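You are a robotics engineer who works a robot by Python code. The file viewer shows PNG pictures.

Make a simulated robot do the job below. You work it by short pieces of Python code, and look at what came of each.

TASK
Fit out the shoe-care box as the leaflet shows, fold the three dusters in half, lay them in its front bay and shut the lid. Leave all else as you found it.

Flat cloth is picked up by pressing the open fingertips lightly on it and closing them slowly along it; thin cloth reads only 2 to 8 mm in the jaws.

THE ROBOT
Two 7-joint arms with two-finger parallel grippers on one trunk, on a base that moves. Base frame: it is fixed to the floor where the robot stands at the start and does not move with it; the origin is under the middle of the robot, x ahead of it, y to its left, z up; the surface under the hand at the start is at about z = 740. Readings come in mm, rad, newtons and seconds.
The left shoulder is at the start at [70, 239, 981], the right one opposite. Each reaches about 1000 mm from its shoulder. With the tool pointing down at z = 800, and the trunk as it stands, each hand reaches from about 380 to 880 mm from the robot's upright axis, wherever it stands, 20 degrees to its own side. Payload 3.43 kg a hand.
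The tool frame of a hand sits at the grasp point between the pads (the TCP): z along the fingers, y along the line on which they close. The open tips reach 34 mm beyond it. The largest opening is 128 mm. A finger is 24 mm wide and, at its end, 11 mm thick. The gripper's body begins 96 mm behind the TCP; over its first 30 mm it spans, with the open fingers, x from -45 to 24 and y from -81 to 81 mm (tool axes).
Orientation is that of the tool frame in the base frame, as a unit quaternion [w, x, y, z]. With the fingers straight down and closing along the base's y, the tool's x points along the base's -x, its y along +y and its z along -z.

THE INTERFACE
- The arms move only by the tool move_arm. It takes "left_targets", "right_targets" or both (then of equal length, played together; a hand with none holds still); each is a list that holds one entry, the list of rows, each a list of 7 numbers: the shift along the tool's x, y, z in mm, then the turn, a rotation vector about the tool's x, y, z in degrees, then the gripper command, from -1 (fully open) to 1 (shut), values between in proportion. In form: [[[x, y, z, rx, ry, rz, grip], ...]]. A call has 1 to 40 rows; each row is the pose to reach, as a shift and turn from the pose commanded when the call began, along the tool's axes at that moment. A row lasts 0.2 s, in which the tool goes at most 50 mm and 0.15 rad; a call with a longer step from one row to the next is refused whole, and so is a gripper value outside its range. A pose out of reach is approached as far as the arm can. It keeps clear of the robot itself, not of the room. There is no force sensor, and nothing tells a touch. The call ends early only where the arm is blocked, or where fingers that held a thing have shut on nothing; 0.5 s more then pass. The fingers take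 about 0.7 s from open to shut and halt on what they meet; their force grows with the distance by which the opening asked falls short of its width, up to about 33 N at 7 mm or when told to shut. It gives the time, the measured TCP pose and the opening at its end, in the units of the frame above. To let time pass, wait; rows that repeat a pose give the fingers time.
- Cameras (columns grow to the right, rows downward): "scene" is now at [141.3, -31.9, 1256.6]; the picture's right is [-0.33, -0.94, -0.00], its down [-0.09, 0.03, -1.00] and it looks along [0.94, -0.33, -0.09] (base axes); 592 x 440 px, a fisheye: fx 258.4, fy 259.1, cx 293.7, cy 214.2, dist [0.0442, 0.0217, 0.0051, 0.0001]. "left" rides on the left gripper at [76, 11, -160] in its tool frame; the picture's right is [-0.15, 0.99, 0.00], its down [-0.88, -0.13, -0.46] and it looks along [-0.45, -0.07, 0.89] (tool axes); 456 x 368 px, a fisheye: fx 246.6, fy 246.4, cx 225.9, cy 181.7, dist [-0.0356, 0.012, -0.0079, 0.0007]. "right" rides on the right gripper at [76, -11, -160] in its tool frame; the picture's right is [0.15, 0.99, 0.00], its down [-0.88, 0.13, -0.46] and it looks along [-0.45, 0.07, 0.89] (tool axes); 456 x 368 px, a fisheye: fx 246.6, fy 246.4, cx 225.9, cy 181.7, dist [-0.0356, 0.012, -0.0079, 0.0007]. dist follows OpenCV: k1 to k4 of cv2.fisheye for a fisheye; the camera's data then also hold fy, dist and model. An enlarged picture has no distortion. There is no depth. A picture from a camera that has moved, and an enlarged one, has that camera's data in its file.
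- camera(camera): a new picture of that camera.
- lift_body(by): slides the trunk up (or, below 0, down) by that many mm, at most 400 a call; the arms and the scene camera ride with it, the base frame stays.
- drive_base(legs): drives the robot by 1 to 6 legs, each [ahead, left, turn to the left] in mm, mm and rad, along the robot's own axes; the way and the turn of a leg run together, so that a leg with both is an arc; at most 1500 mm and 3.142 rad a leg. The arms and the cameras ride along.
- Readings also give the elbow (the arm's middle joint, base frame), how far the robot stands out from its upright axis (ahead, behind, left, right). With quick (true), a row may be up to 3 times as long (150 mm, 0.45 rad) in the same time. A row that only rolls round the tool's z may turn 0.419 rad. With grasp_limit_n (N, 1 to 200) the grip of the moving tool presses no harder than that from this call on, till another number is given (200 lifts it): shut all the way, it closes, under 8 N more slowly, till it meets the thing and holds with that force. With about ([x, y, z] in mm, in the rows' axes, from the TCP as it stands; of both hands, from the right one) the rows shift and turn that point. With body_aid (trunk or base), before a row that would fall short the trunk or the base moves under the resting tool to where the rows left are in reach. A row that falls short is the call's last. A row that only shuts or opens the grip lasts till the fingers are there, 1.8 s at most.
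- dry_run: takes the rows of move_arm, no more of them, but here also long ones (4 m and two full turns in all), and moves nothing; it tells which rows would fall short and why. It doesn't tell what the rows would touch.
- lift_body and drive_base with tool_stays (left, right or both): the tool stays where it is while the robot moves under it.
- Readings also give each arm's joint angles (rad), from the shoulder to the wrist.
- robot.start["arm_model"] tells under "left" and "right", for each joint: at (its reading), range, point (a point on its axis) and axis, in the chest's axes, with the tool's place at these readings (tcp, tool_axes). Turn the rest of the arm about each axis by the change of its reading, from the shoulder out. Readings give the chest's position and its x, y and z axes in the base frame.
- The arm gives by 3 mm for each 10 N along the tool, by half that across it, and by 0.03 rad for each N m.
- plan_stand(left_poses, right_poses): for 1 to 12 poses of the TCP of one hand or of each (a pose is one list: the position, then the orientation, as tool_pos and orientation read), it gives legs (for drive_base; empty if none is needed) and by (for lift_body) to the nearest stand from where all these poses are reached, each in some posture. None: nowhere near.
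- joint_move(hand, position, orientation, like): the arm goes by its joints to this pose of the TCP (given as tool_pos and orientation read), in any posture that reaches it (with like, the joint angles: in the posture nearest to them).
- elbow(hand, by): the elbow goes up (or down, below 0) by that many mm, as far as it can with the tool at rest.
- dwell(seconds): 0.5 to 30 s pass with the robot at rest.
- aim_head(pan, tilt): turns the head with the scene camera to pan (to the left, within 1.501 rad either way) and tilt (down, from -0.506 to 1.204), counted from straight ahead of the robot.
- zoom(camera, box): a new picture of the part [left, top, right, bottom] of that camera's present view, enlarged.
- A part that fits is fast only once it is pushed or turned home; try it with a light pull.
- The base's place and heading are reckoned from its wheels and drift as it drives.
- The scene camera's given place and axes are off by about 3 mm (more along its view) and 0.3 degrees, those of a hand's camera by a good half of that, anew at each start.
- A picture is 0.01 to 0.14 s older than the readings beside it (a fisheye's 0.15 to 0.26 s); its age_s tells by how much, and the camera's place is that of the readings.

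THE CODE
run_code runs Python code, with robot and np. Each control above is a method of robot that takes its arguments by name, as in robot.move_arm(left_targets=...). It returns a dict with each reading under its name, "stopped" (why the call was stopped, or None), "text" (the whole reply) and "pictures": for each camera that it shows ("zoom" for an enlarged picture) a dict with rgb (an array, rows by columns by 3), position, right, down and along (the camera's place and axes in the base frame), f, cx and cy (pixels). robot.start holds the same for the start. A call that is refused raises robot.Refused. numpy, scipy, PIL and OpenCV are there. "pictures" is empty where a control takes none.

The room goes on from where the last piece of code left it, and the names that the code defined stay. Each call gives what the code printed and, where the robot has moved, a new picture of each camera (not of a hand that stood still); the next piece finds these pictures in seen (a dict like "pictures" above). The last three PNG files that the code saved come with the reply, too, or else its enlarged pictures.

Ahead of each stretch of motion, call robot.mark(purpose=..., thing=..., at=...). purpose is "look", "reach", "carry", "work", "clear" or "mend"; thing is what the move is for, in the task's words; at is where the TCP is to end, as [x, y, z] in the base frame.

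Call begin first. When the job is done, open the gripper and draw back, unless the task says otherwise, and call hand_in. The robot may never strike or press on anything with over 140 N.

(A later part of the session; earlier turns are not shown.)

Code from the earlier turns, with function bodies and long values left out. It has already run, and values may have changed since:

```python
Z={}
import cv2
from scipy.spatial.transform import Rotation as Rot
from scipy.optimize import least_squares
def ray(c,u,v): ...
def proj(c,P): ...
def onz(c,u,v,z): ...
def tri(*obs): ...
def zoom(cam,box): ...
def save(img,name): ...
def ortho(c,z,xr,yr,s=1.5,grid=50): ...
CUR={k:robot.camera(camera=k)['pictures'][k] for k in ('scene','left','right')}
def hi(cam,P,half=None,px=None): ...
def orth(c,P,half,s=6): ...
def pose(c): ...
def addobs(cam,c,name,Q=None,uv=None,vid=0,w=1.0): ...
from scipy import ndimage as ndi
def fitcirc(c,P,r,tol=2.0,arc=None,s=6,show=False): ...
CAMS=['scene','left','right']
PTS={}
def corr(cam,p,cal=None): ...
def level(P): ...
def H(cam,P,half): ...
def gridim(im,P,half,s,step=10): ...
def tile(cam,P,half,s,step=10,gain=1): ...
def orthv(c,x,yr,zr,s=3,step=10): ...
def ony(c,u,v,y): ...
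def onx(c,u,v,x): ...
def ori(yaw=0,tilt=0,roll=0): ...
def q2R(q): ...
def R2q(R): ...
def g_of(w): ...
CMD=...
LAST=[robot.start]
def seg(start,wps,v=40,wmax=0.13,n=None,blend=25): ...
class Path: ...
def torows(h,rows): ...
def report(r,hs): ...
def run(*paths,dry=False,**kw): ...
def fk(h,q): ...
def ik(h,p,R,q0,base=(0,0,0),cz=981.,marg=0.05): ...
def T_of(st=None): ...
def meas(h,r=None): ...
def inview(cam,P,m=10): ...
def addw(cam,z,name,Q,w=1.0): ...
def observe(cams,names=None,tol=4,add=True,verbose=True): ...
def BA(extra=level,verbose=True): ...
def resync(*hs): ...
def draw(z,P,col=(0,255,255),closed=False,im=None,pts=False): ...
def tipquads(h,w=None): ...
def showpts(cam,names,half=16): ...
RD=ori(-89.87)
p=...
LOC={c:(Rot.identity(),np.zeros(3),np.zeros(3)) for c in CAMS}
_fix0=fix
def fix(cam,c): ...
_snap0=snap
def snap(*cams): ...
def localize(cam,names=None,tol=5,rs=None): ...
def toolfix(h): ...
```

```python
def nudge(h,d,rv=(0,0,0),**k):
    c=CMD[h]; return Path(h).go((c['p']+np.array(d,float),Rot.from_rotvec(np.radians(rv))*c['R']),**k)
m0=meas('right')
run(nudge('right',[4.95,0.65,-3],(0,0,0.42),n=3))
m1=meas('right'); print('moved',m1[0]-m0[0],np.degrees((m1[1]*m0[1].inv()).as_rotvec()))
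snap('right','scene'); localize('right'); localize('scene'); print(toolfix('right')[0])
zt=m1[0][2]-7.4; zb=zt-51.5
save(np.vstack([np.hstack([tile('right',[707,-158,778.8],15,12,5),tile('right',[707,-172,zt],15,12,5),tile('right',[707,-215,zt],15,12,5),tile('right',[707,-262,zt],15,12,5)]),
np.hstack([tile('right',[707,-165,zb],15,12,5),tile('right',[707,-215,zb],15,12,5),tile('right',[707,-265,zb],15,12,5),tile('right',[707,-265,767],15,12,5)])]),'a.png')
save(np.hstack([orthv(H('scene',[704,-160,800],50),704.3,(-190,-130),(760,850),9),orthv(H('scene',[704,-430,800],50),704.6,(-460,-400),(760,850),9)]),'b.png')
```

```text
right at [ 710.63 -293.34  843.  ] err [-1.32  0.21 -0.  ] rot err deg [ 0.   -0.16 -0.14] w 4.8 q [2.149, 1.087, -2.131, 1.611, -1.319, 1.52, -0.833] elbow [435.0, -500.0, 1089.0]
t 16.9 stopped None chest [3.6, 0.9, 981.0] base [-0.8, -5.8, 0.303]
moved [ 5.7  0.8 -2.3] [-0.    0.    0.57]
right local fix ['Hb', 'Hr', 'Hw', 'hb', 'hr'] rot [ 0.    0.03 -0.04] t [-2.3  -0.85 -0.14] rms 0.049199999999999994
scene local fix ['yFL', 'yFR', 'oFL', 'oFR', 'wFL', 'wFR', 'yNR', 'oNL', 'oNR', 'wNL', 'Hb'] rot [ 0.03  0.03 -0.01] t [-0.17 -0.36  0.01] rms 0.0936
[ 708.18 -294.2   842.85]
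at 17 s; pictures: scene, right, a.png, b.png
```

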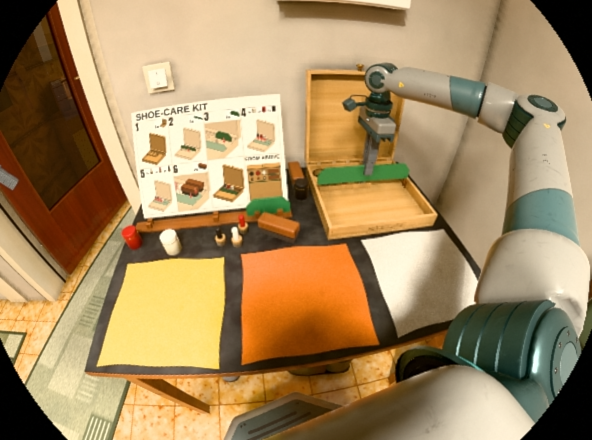

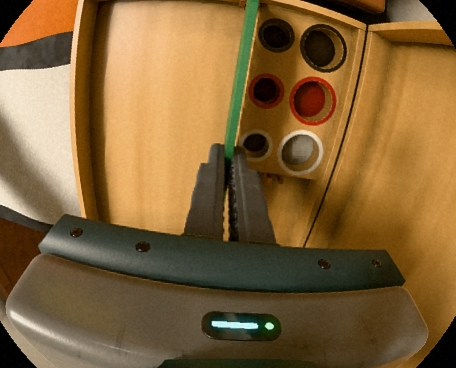

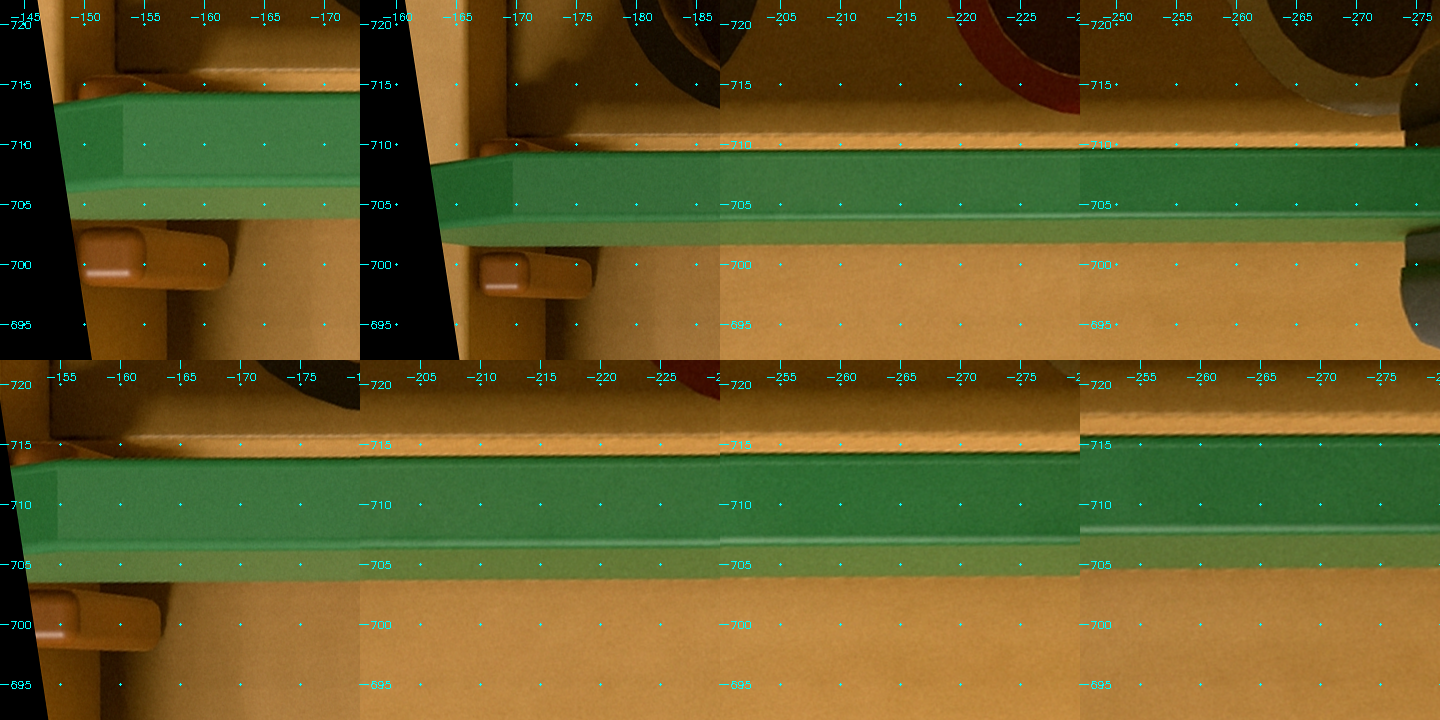

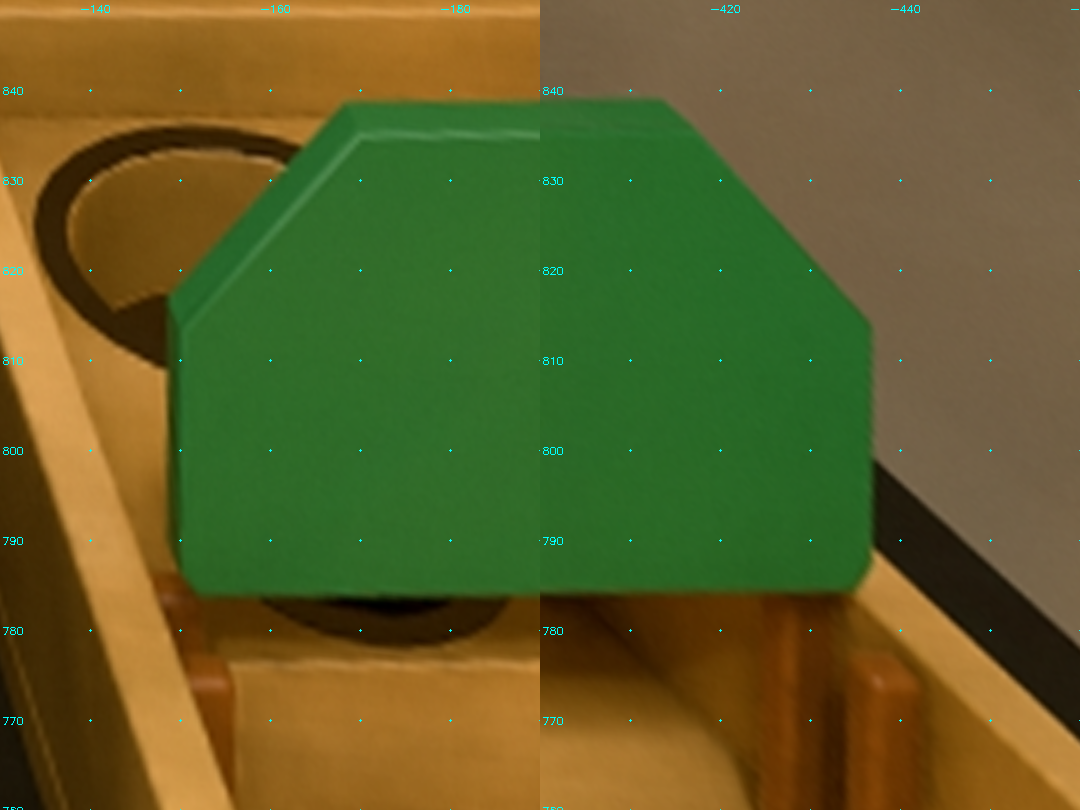

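```python
m0=meas('right')
run(nudge('right',[0.1,-0.5,-11],(0,0,-0.08),n=4))
m1=meas('right'); print('moved',m1[0]-m0[0],np.degrees((m1[1]*m0[1].inv()).as_rotvec()))
if m1[0][2]-m0[0][2]<-10:
    robot.mark(purpose='work',thing='long divider',at=[709,-294,806])
    run(nudge('right',[0,0,-28],n=6))
    m1=meas('right'); print('moved',m1[0]-m0[0],np.degrees((m1[1]*m0[1].inv()).as_rotvec()))
snap('right','scene'); localize('scene')
save(np.hstack([orthv(H('scene',[704,-160,780],50),704.3,(-190,-130),(730,820),9),orthv(H('scene',[704,-430,780],50),704.6,(-460,-400),(730,820),9)]),'b.png')
```

```text
right at [ 710.23 -292.64  834.  ] err [-1.82  1.41  2.  ] rot err deg [-0.89 -0.25 -0.06] w 5.1 q [2.133, 1.086, -2.135, 1.621, -1.339, 1.51, -0.822] elbow [437.0, -498.0, 1086.0]
t 18.1 stopped None chest [3.1, 1.3, 981.1] base [-0.9, -5.7, 0.303]
moved [-0.4  0.7 -9. ] [-0.89 -0.08 -0.  ]
scene local fix ['yFL', 'yFR', 'oFL', 'oFR', 'wFL', 'wFR', 'yNR', 'oNL', 'oNR', 'wNL', 'Hb'] rot [ 0.01  0.03 -0.02] t [-0.2  -0.06  0.14] rms 0.0876
at 18 s; pictures: scene, right, b.png
```

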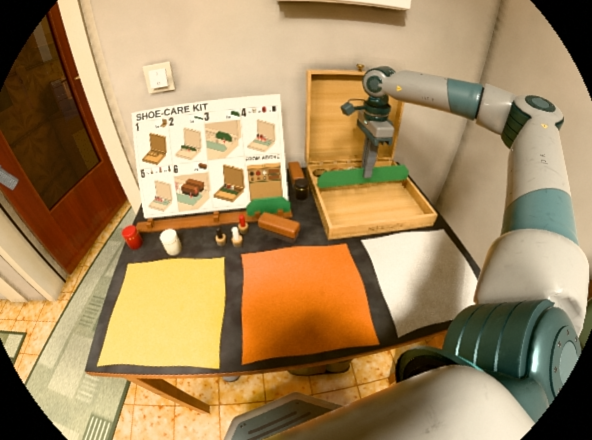

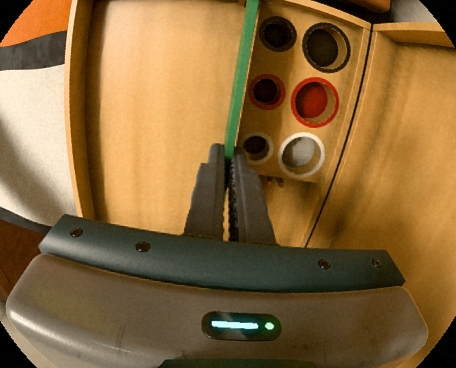

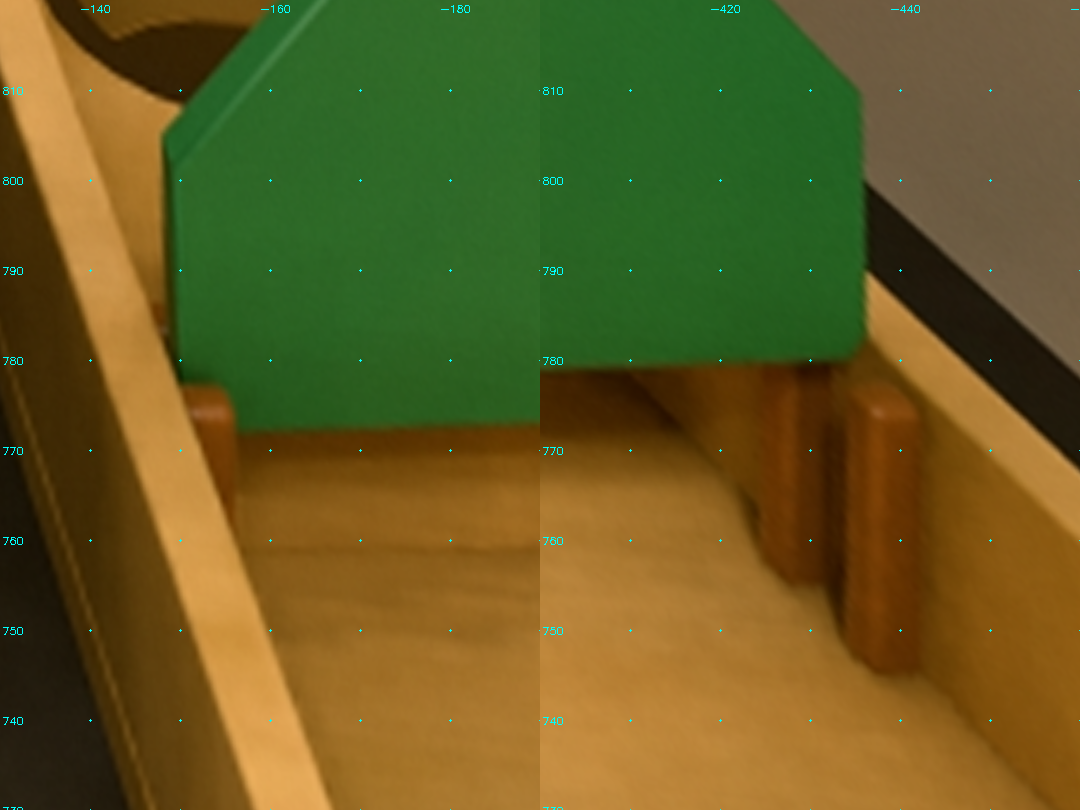

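```python
robot.mark(purpose='mend',thing='long divider',at=[709,-294,830])
m0=meas('right')
c=CMD['right']; Rn=Rot.from_rotvec(np.radians([0.3,0,-0.42]))*c['R']
p=Path('right').go((c['p']+[-0.9,-0.3,5],Rn),n=2).go((c['p']+[-0.9,-0.3,-3],Rn),n=3)
run(p)
m1=meas('right'); print('moved',m1[0]-m0[0],np.degrees((m1[1]*m0[1].inv()).as_rotvec()))
snap('right','scene'); localize('scene')
save(np.hstack([orthv(H('scene',[704,-160,780],50),704.3,(-190,-130),(730,820),9),orthv(H('scene',[704,-430,780],50),704.6,(-460,-400),(730,820),9)]),'b.png')
```

```text
right at [ 709.43 -294.84  829.  ] err [-1.72 -0.49 -0.  ] rot err deg [ 0.19 -0.32 -0.04] w 4.8 q [2.124, 1.103, -2.128, 1.625, -1.333, 1.494, -0.824] elbow [434.0, -503.0, 1081.0]
t 19.6 stopped None chest [3.5, 0.9, 981.0] base [-0.8, -5.8, 0.303]
moved [-0.8 -2.2 -5. ] [ 1.38 -0.08 -0.4 ]
scene local fix ['yFL', 'yFR', 'oFL', 'oFR', 'wFL', 'wFR', 'yNR', 'oNL', 'oNR', 'wNL', 'Hb'] rot [ 0.02  0.03 -0.02] t [-0.08 -0.3  -0.03] rms 0.0612
at 20 s; pictures: scene, right, b.png
```

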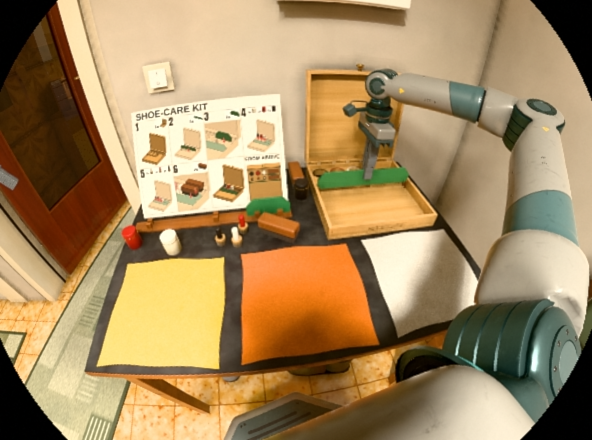

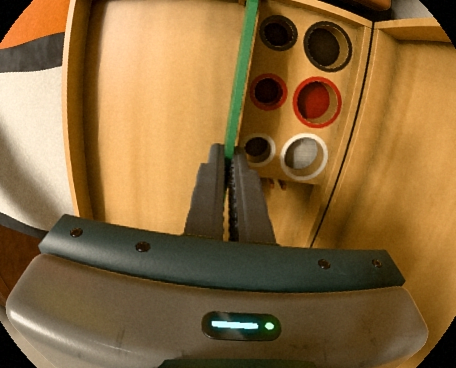

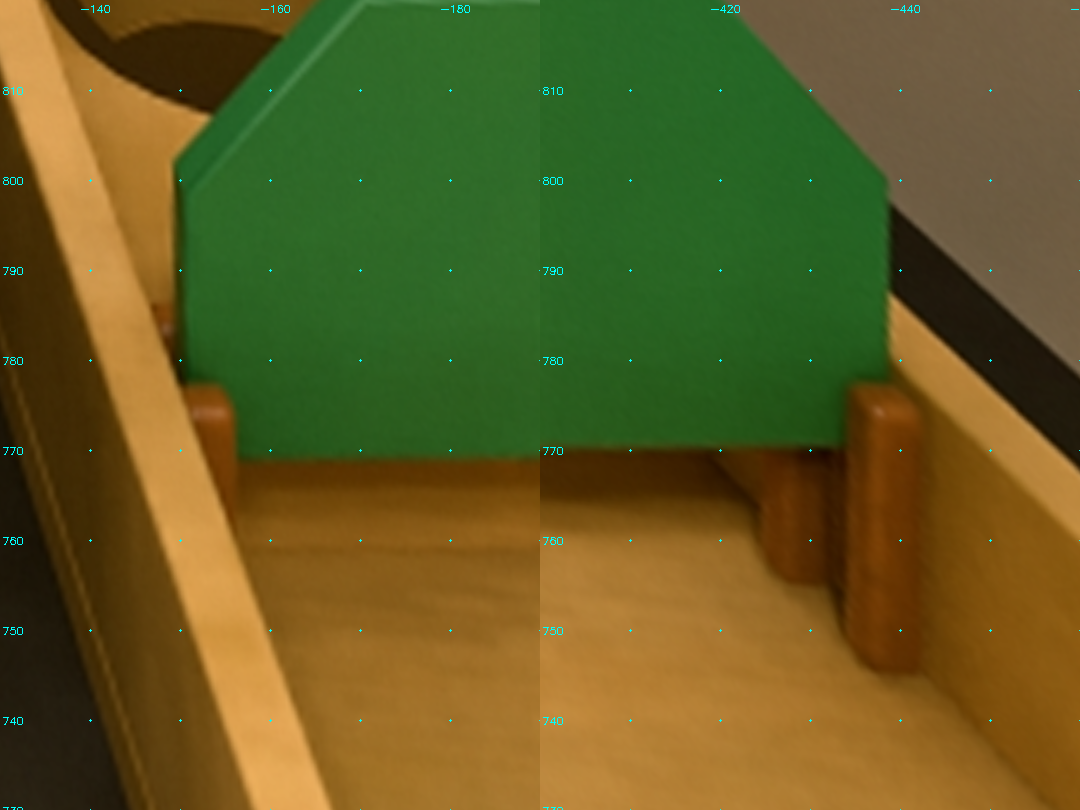

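```python
robot.mark(purpose='work',thing='long divider',at=[709,-294.5,807])
m0=meas('right')
run(nudge('right',[0,0.2,-24.5],n=6))
m1=meas('right'); print('moved',m1[0]-m0[0],np.degrees((m1[1]*m0[1].inv()).as_rotvec()))
snap('right','scene'); localize('scene')
save(np.hstack([orthv(H('scene',[704,-160,780],50),704.3,(-190,-130),(730,820),9),orthv(H('scene',[704,-430,780],50),704.6,(-460,-400),(730,820),9)]),'b.png')
```

```text
right at [ 709.43 -294.34  808.4 ] err [-1.72 -0.19  3.9 ] rot err deg [ 0.43 -0.4  -0.04] w 4.8 q [2.105, 1.105, -2.155, 1.632, -1.34, 1.443, -0.824] elbow [435.0, -504.0, 1076.0]
t 21.3 stopped None chest [2.7, 1.1, 980.7] base [-0.9, -5.8, 0.303]
moved [ -0.    0.5 -20.6] [ 0.24 -0.08  0.  ]
scene local fix ['yFL', 'yFR', 'oFL', 'oFR', 'wFL', 'wFR', 'yNR', 'oNL', 'oNR', 'wNL', 'Hb', 'Hr', 'Hw'] rot [ 0.02  0.03 -0.02] t [-0.11 -0.27  0.49] rms 0.0468
at 21 s; pictures: scene, right, b.png
```

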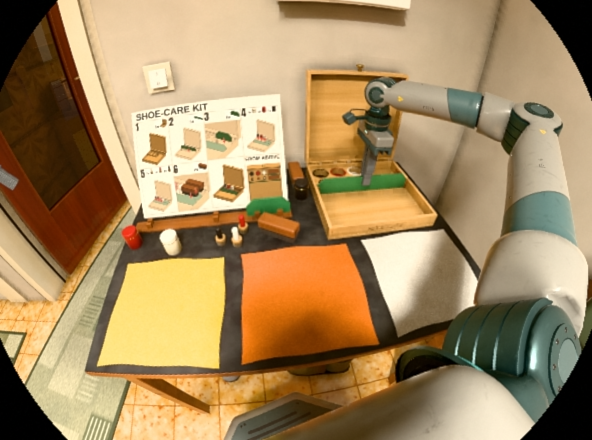

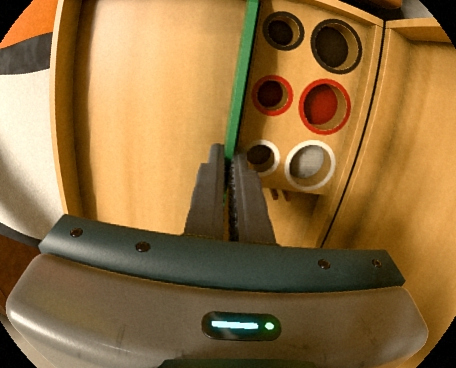

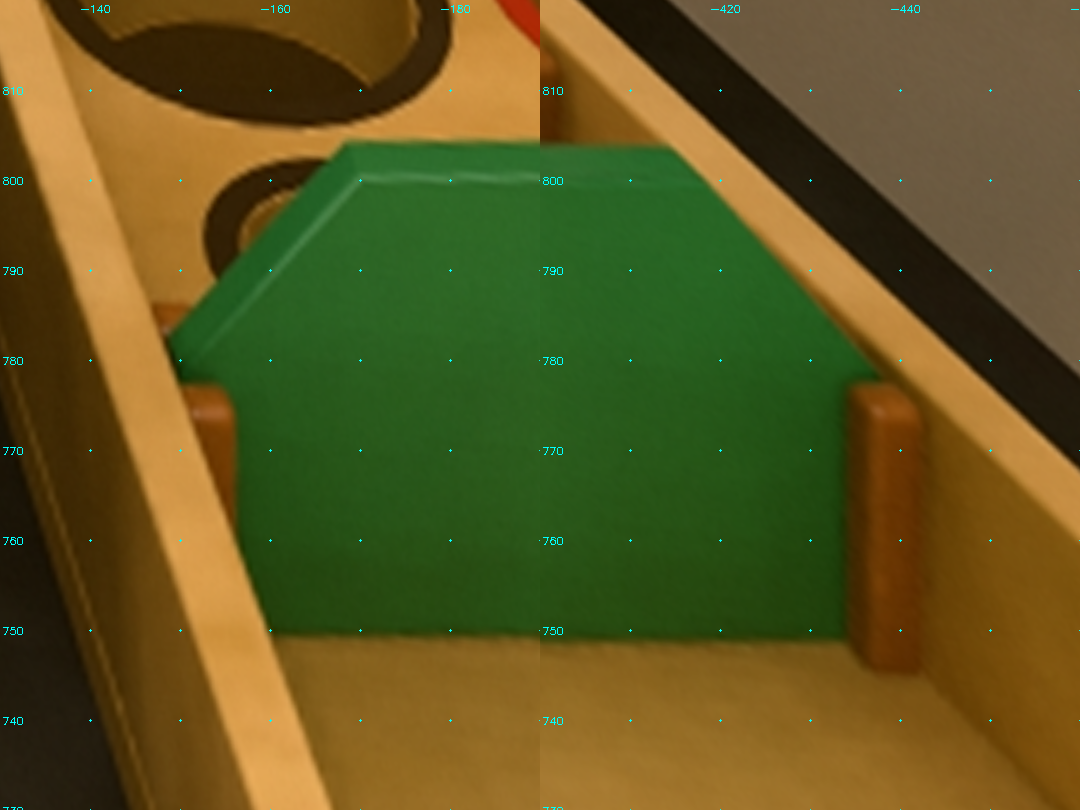

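```python
robot.mark(purpose='clear',thing='long divider',at=[711,-294,860])
c=CMD['right']; p0=c['p'].copy()
run(Path('right').go((p0+[0,0,3.5],),n=1).grip(24).go((p0+[0,0,50],),n=3))
robot.mark(purpose='reach',thing='short divider',at=[647,-6.5,806])
run(Path('right').go(([700,-250,885],RD),([652,-30,885],),([648.5,-6.5,848],)))
snap('right','scene')
localize('right',['oFL','yFR','oFR']); print(toolfix('right')[0])
save(np.hstack([tile('right',[646,35,798.9],20,10),tile('right',[646,-40,798.9],20,10)]),'b.png')
```

```text
right at [ 708.93 -293.84  854.4 ] err [-2.22  0.31 -0.1 ] rot err deg [ 0.11 -0.24 -0.04] w 23.9 q [2.164, 1.093, -2.119, 1.609, -1.311, 1.541, -0.827] elbow [432.0, -501.0, 1091.0]
t 23.0 stopped None chest [3.5, 0.9, 980.6] base [-0.9, -5.8, 0.303]
right at [647.69  -7.05 848.3 ] err [-0.81 -0.55  0.3 ] rot err deg [ 0.08 -0.24 -0.12] w 23.9 q [2.077, 0.604, -2.042, 1.731, -1.19, 1.349, -0.281] elbow [518.0, -319.0, 1147.0]
t 26.3 stopped None chest [3.6, 1.8, 980.7] base [-0.8, -5.8, 0.303]
right local fix ['oFL', 'yFR'] rot [ 0.01  0.02 -0.  ] t [-1.01  0.68 -0.15] rms 0.0588
[646.62  -6.33 848.13]
at 26 s; pictures: scene, right, b.png
```

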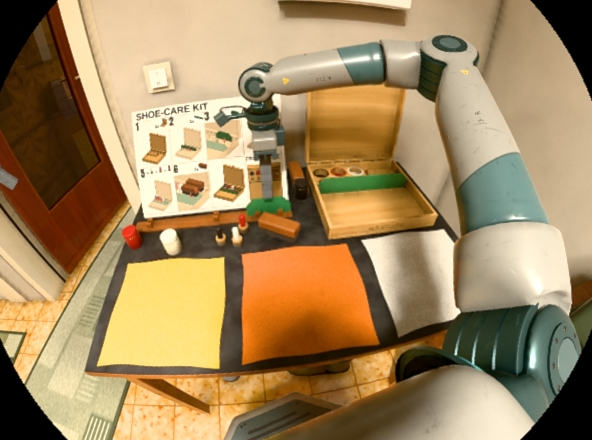

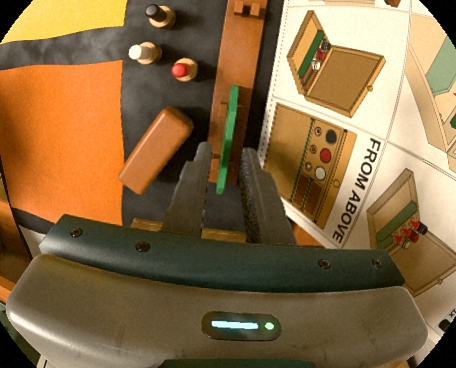

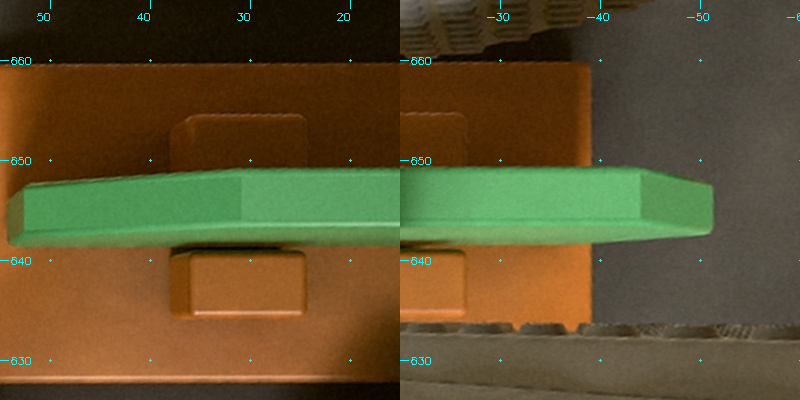

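```python
c=CMD['right']; p0=c['p']+[0.7,-0.2,0]; p0[2]=806
run(Path('right').go((p0,),v=25).grip(0))
GP=meas('right')
if 3.5<LAST[0]['right_width']<7:
    robot.mark(purpose='carry',thing='short divider',at=[763,-380.5,808])
    p=Path('right').go((p0+[0,0,45],),(p0+[0,-12,85],),([690,-200,892],),([735,-378,890],),([766.5,-380.3,875],),([766.5,-380.3,845],),blend=20)
    r=run(p,dry=True)
    if 'every row' in r['text']: run(p)
snap('right','scene'); localize('right'); localize('scene'); print(toolfix('right')[0])
zt=meas('right')[0][2]-(GP[0][2]-798.9); zb=zt-51.5; print(zt,zb)
save(np.hstack([tile('right',[763,-330,778.8],15,12,5),tile('right',[763,-338,zt],15,12,5),tile('right',[763,-330,zb],15,12,5),tile('right',[763,-355,zb],15,12,5)]),'a.png')
save(orthv(H('scene',[760,-380,800],90),760.2,(-455,-305),(750,850),8),'b.png')
```

```text
right at [648.69  -6.85 805.9 ] err [-0.51 -0.15 -0.1 ] rot err deg [ 0.   -0.16 -0.12] w 4.8 q [2.012, 0.606, -2.059, 1.751, -1.251, 1.295, -0.258] elbow [528.0, -317.0, 1125.0]
t 28.2 stopped None chest [3.6, 1.8, 980.7] base [-0.9, -5.8, 0.303]
15 rows: every row is in reach
right at [ 764.75 -381.14  845.1 ] err [-1.75 -0.84  0.1 ] rot err deg [ 0.   -0.16 -0.12] w 4.8 q [2.098, 1.087, -2.122, 1.297, -1.326, 1.555, -1.127] elbow [440.0, -498.0, 1079.0]
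t 32.5 stopped None chest [3.6, 0.7, 980.7] base [-0.9, -5.8, 0.303]
right local fix ['Hw', 'hw'] rot [-0.01  0.03 -0.01] t [-2.25 -0.4  -0.25] rms 0.0324
scene local fix ['yFL', 'yFR', 'oFL', 'oFR', 'wFL', 'wFR', 'yNR', 'oNL', 'oNR', 'wNL', 'wNR', 'Hb', 'Hr', 'Hw'] rot [ 0.03  0.01 -0.02] t [-0.31 -0.23 -0.23] rms 0.7512
[ 762.4  -381.56  844.85]
838.1 786.6
at 32 s; pictures: scene, right, a.png, b.png
```

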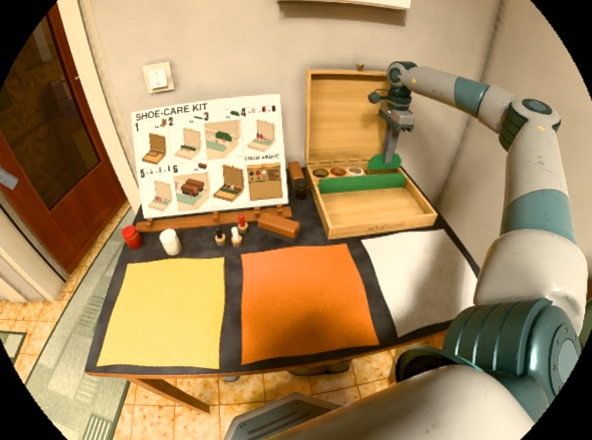

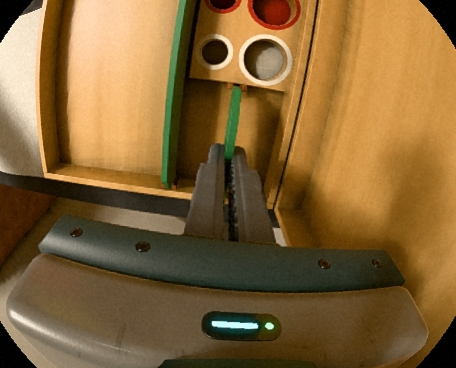

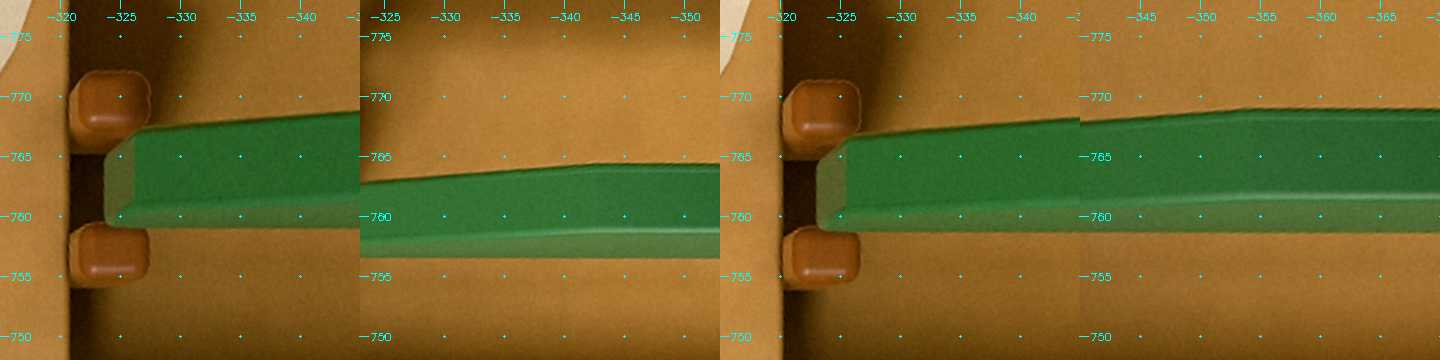

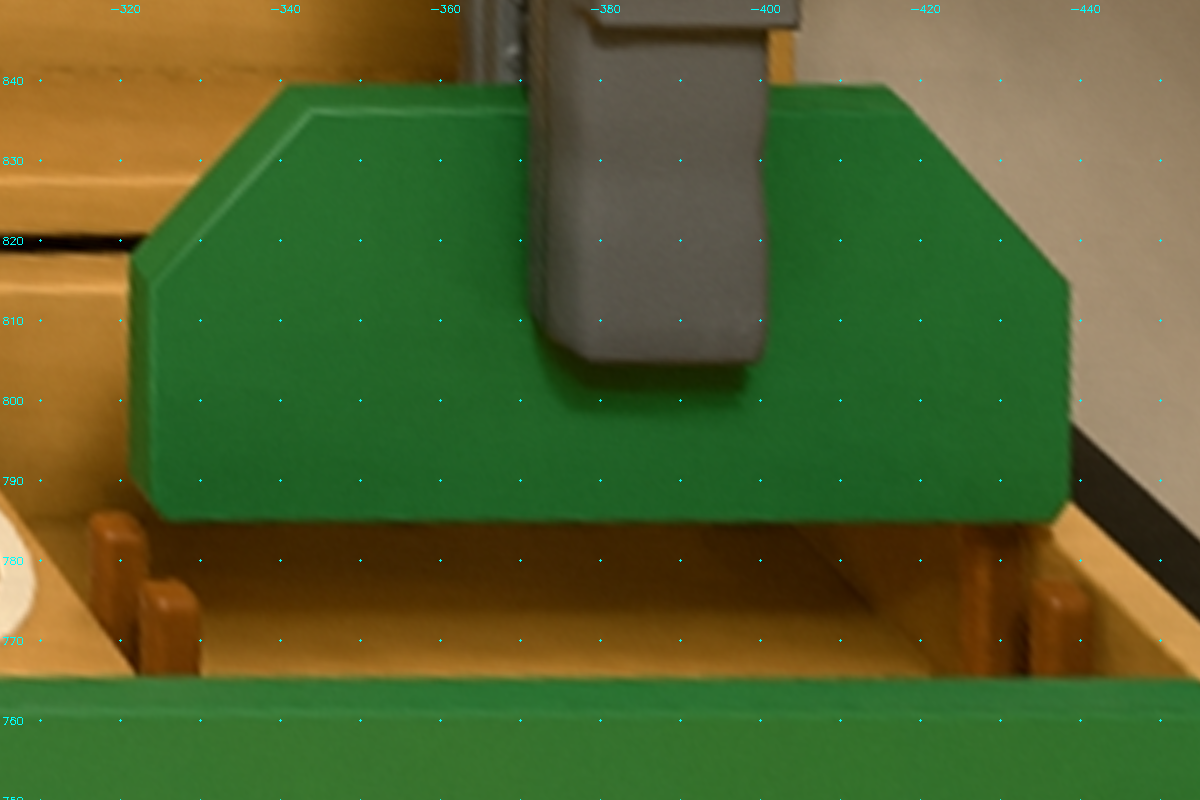

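```python
m0=meas('right'); c=CMD['right']; Rn=Rot.from_rotvec(np.radians([0,0,0.08]))*c['R']
run(Path('right').go((c['p']+[1.4,0,-3],Rn),n=2).go((c['p']+[1.4,0,-14],Rn),n=3))
m1=meas('right'); dr=np.degrees((m1[1]*m0[1].inv()).as_rotvec()); print('moved',m1[0]-m0[0],dr)
if m1[0][2]-m0[0][2]<-13 and abs(dr[0])<0.4:
    robot.mark(purpose='work',thing='short divider',at=[763,-380.5,808])
    run(nudge('right',[0,0,-26.5],n=6))
    m1=meas('right'); print('moved',m1[0]-m0[0],np.degrees((m1[1]*m0[1].inv()).as_rotvec()))
snap('right','scene'); localize('scene',['yFL','yFR','oFL','oFR','wFL','wFR','Hb','Hr','Hw'])
save(orthv(H('scene',[760,-380,790],90),760.2,(-455,-305),(740,840),8),'b.png')
```

```text
right at [ 765.95 -380.64  831.5 ] err [-1.95 -0.34  0.5 ] rot err deg [ 0.   -0.16 -0.2 ] w 4.8 q [2.073, 1.091, -2.122, 1.302, -1.332, 1.531, -1.124] elbow [441.0, -498.0, 1073.0]
t 33.8 stopped None chest [3.6, 0.7, 980.7] base [-0.8, -5.8, 0.303]
moved [  1.2   0.5 -13.6] [0. 0. 0.]
right at [ 765.85 -380.14  808.  ] err [-2.05  0.16  3.5 ] rot err deg [-0.08 -0.41 -0.2 ] w 4.8 q [2.049, 1.094, -2.152, 1.318, -1.33, 1.473, -1.121] elbow [442.0, -499.0, 1068.0]
t 35.3 stopped None chest [2.9, 0.9, 981.7] base [-0.8, -5.8, 0.303]
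moved [  1.1   1.  -37.1] [-0.08 -0.24 -0.  ]
scene local fix ['yFL', 'yFR', 'oFL', 'oFR', 'wFL', 'wFR', 'Hb', 'Hr', 'Hw'] rot [ 0.03  0.07 -0.01] t [ 0.64 -0.49 -0.35] rms 0.025199999999999997
at 35 s; pictures: scene, right, b.png
```

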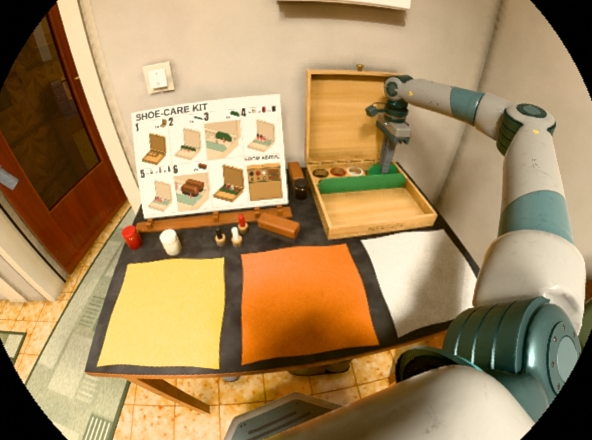

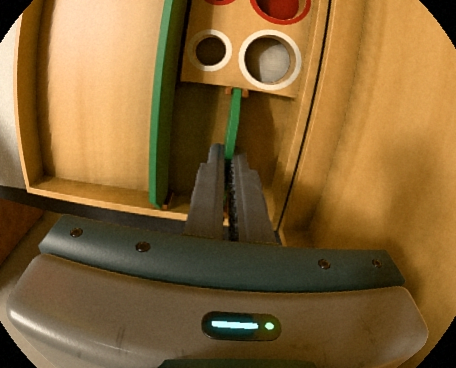

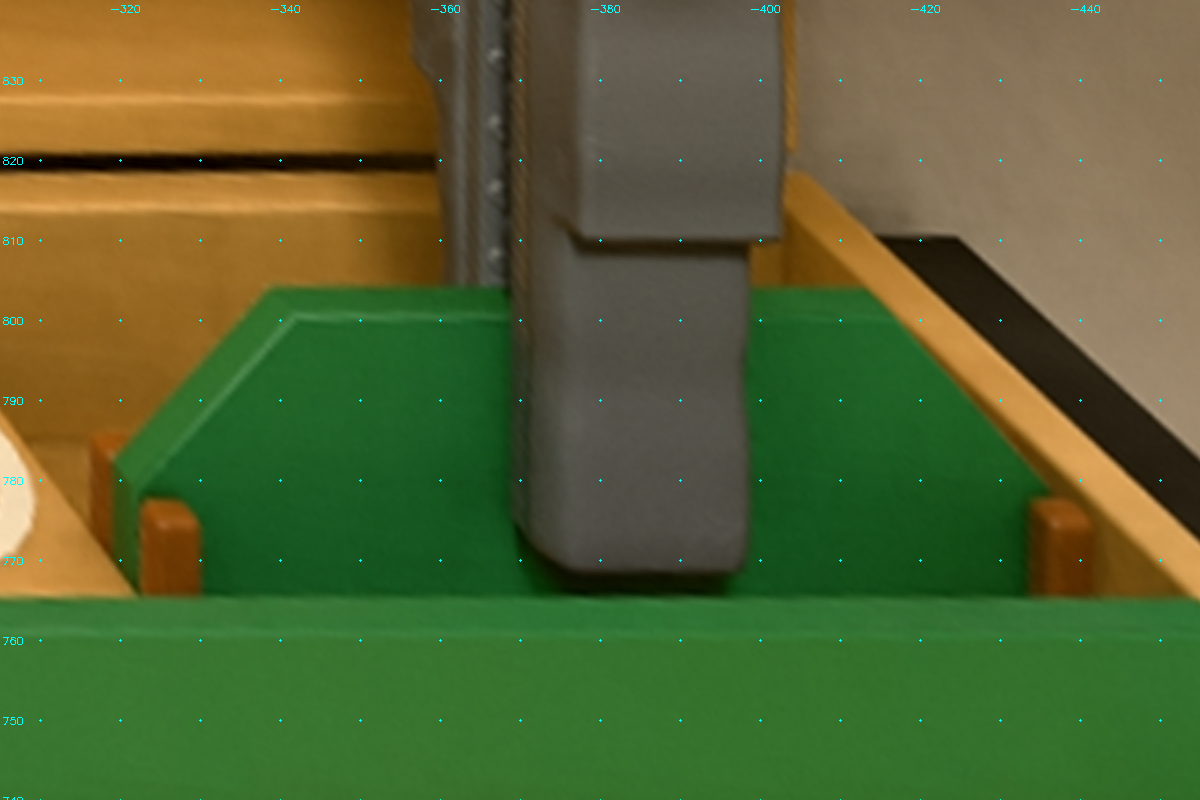

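```python
robot.mark(purpose='clear',thing='short divider',at=[755,-380,860])
c=CMD['right']; p0=c['p'].copy()
run(Path('right').go((p0+[0,0,3.5],),n=1).grip(22).go((p0+[0,0,48],),n=3))
RT=ori(0,15)
def tcp_for(P,R,d=24): return np.array(P,float)-R.apply([0,0,d])
TIN={'w':np.array([555.7,237.7,792.]),'r':np.array([585.2,353.5,792.]),'b':np.array([714.0,-105.8,792.])}
G=tcp_for(TIN['w']+[1.5,0,-9],RT)
robot.mark(purpose='reach',thing='white tin',at=G.tolist())
p=Path('right').go(([720,-360,890],RD,30),([590,50,905],ori(-15,13),56),(G+[0,0,80],RT,56),(G+[0,0,36],))
r=run(p,dry=True)
if 'every row' in r['text']: run(p)
snap('right'); localize('right',['yFL','yFR','oFL']); print(toolfix('right')[0])
z=H('right',TIN['w'],45); print(fitcirc(z,TIN['w']-[0,0,1],19.9,3))
im=None
for q in tipquads('right'): im=draw(z,q,closed=True,im=im)
save(im,'a.png')
```

```text
right at [ 765.85 -380.64  852.4 ] err [-2.05 -0.34 -0.1 ] rot err deg [ 0.   -0.32 -0.2 ] w 21.9 q [2.105, 1.082, -2.121, 1.29, -1.323, 1.566, -1.131] elbow [440.0, -497.0, 1082.0]
t 37.0 stopped None chest [3.6, 0.7, 981.5] base [-0.9, -5.8, 0.303]
20 rows: every row is in reach
right at [551.35 238.33 842.3 ] err [0.36 0.63 0.12] rot err deg [ 0.04 -0.17 -0.33] w 55.0 q [2.004, 0.077, -1.874, 1.658, -1.417, 1.346, -1.309] elbow [515.0, -92.0, 1152.9]
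t 42.3 stopped None chest [3.3, 2.9, 981.0] base [-0.9, -5.8, 0.303]
right local fix ['yFL', 'yFR', 'oFL'] rot [-0.   -0.03 -0.08] t [ 0.97 -0.26  1.11] rms 0.0756
[552.39 237.91 843.46]
(array([556.41, 237.54, 791.  ]), np.float64(19.983483382372064), np.float64(0.07568078229550856))
at 42 s; pictures: scene, right, a.png
```

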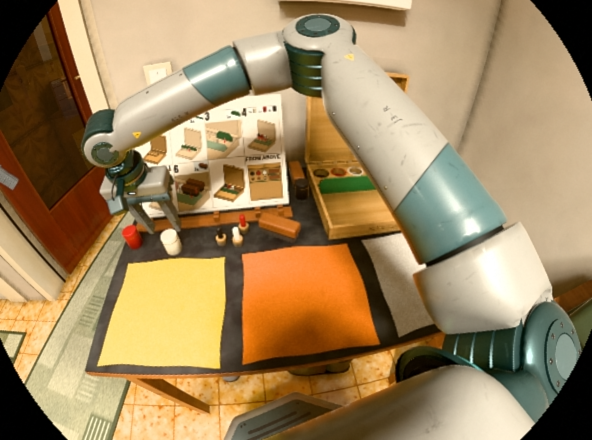

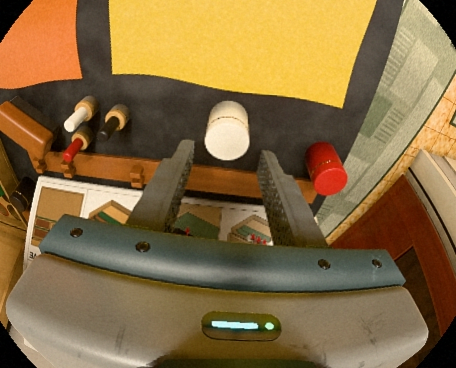

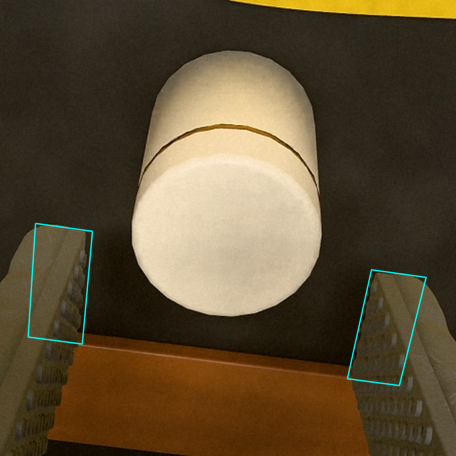

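```python
c=CMD['right']; G=c['p']+[-2,0,-36.5]
run(Path('right').go((G,),v=25).grip(25))
snap('right'); GP=meas('right')
def tin_in_hand(P):
    z=H('right',P,40); p,R=toolfix('right')
    Q,r,e=fitcirc(z,np.array(P)-[0,0,1],19.9,3,arc=(130,230)); Q2,r2,e2=fitcirc(z,np.array(P)-[0,0,1],19.9,3,arc=(-45,45))
    return z,Q,r,Q2,r2
print(tin_in_hand(TIN['w'])[1:], GP[0])
off=TIN['w']+[0.5,0,0]-G     # tin top relative to commanded TCP
T=np.array([*PTS['Hw'][:2],776+51.])-off+[2,0,0]
robot.mark(purpose='carry',thing='white tin',at=(T-[0,0,27]).tolist())
p=Path('right').go((G+[0,0,50],),(G+[15,-30,95],),([740,-270,905],),(T+[0,0,48],),(T,),blend=20)
r=run(p,dry=True)
if 'every row' in r['text'] and 36<LAST[0]['right_width']<42: run(p)
snap('right','scene'); localize('right'); print(toolfix('right')[0])
save(H('right',PTS['Hw']+[0,0,25],60)['rgb'],'a.png')
```

```text
right at [549.35 237.73 806.  ] err [0.36 0.03 0.32] rot err deg [ 0.06 -0.17 -0.45] w 39.1 q [1.957, 0.068, -1.906, 1.681, -1.471, 1.311, -1.269] elbow [521.0, -87.0, 1133.0]
t 44.0 stopped None chest [3.4, 2.9, 981.0] base [-0.9, -5.8, 0.303]
(array([554.66, 237.74, 791.  ]), np.float64(18.21001708287884), array([554.39, 237.59, 791.  ]), np.float64(19.76751146466445)) [549.35 237.73 806.  ]
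20 rows: every row is in reach
right at [ 779.73 -294.23  840.9 ] err [-1.3  -0.7   0.22] rot err deg [ 0.06 -0.17 -0.45] w 39.1 q [2.04, 1.1, -2.005, 1.585, -1.548, 1.361, -2.374] elbow [442.0, -499.0, 1069.0]
t 49.2 stopped None chest [3.6, 0.8, 980.7] base [-0.9, -5.8, 0.303]
right local fix ['Hb', 'Hr', 'Hw', 'hb', 'hr', 'hw'] rot [-0.01  0.01 -0.04] t [-0.3  -1.35 -0.3 ] rms 0.0396
[ 779.43 -295.7   840.59]
at 49 s; pictures: scene, right, a.png
```

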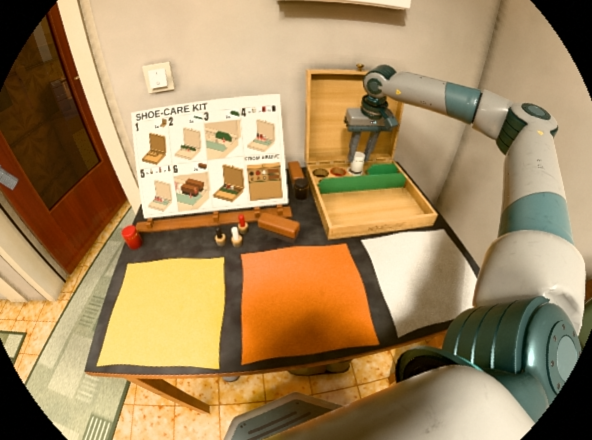

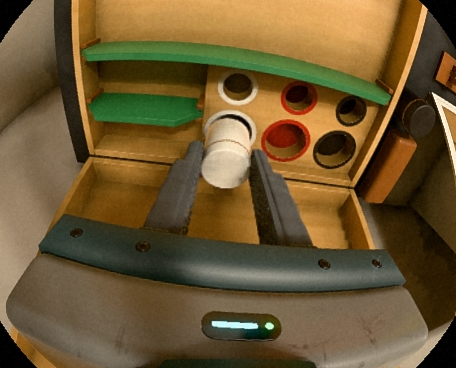

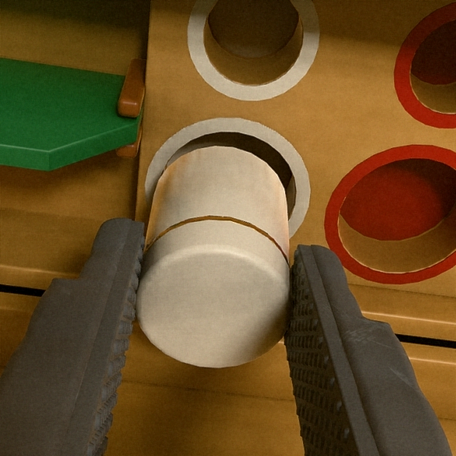

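```python
def fitarc(c,P,r,arc,tol=3.0,free=False):
    P=np.array(P,float)
    for it in range(4):
        ang=np.radians(np.arange(arc[0],arc[1],2)); rs=np.arange(r-tol,r+tol,0.05)
        Q=P+np.stack([np.outer(np.cos(ang),rs),np.outer(np.sin(ang),rs),np.zeros((len(ang),len(rs)))],-1)
        uv=proj(c,Q).astype(np.float32); im=cv2.remap(c['rgb'].astype(np.float32),uv[...,0],uv[...,1],cv2.INTER_LINEAR)
        g=np.linalg.norm(ndi.gaussian_filter1d(np.sqrt(im+2),4,axis=1,order=1),axis=2); pts=Q[np.arange(len(ang)),g.argmax(1),:2]
        res=least_squares(lambda p:np.linalg.norm(pts-p[:2],axis=1)-(p[2] if free else r),[P[0],P[1],r],loss='cauchy',f_scale=0.2)
        P[:2]=res.x[:2]; tol=max(tol*0.6,0.8)
        if free: r=res.x[2]
    return P,round(float(r),2),round(float(np.median(np.abs(res.fun))),2)
def circ(P,r,a=(0,360)):
    t=np.radians(np.linspace(*a,60)); return np.array(P)+np.c_[r*np.cos(t),r*np.sin(t),0*t]
def tincheck(hole,zb,g=None):
    z=H('right',PTS[hole]+[0,0,25],50); p,R=toolfix('right')
    g=p+R.apply([0,0,24]) if g is None else g
    top=fitarc(z,[g[0],g[1],zb+50],19.85,(-55,55)); bot=fitarc(z,[top[0][0],top[0][1],zb+0.7],19.6,(125,235),tol=2)
    print('hole',PTS[hole],'top',top,'foot',bot)
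    im=draw(z,circ(top[0],19.85,(-60,60))); im=draw(z,circ(bot[0],19.6,(110,250)),im=im); im=draw(z,circ(PTS[hole],21.25),(255,0,255),im=im)
    save((255*(cv2.resize(im,None,fx=1.6,fy=1.6)/255.)**0.7),'a.png'); return top[0],bot[0]
zb=741+meas('right')[0][2]-GP[0][2]
top,bot=tincheck('Hw',zb)
```

```text
hole [ 786.24 -293.54  767.06] top (array([ 784.55, -295.77,  825.9 ]), 19.85, 0.05) foot (array([ 784.44, -295.64,  776.6 ]), 19.6, 0.05)
at 49 s; pictures: a.png
```

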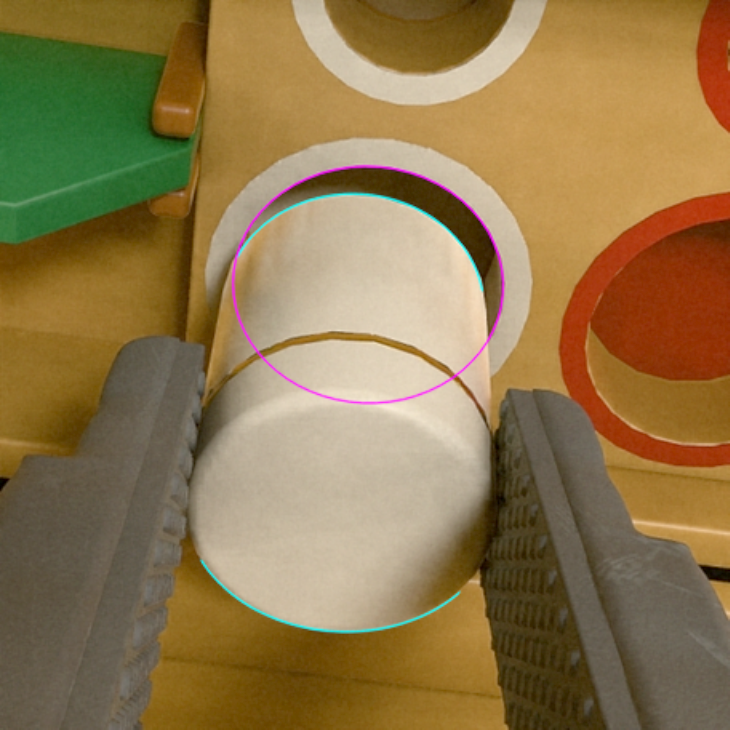

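```python
def insert(d,first,rest,n2=4):
    m0=meas('right'); c=CMD['right']; d=np.array(d,float); e0=m0[0][2]-c['p'][2]
    run(Path('right').go((c['p']+[d[0],d[1],-3],),n=2).go((c['p']+[d[0],d[1],-first],),n=3))
    m1=meas('right'); dr=np.degrees((m1[1]*m0[1].inv()).as_rotvec()); print('moved',m1[0]-m0[0],dr)
    if m1[0][2]-m0[0][2]<-first+1.2:
        run(nudge('right',[0,0,-rest],n=n2)); m1=meas('right'); print('moved',m1[0]-m0[0],np.degrees((m1[1]*m0[1].inv()).as_rotvec())); return True
    return False
ok=insert([1.2,2.1],14,13.5)
snap('right'); localize('right')
top,bot=tincheck('Hw',749)
```

```text
right at [ 780.63 -292.13  826.9 ] err [-1.6  -0.7   0.22] rot err deg [ 0.04 -0.17 -0.33] w 39.1 q [2.016, 1.1, -2.007, 1.592, -1.562, 1.337, -2.363] elbow [444.0, -498.0, 1064.0]
t 50.6 stopped None chest [3.6, 0.8, 980.7] base [-0.8, -5.8, 0.303]
moved [  0.9   2.1 -14. ] [-0.02 -0.    0.11]
right at [ 780.53 -291.63  814.3 ] err [-1.7  -0.2   1.12] rot err deg [-0.07 -0.29 -0.35] w 39.1 q [1.993, 1.101, -2.009, 1.599, -1.576, 1.316, -2.353] elbow [445.0, -499.0, 1059.0]
t 51.8 stopped None chest [3.4, 0.8, 980.8] base [-0.8, -5.8, 0.303]
moved [  0.8   2.6 -26.6] [-0.13 -0.11  0.1 ]
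right local fix ['Hb', 'Hr', 'Hw', 'hb', 'hr', 'hw'] rot [ 0.02  0.02 -0.07] t [-0.18 -0.45  0.25] rms 0.0612
hole [ 786.24 -293.54  767.06] top (array([ 786.35, -292.17,  799.  ]), 19.85, 0.05) foot (array([ 789.23, -291.8 ,  749.7 ]), 19.6, 0.27)
at 52 s; pictures: scene, right, a.png
```

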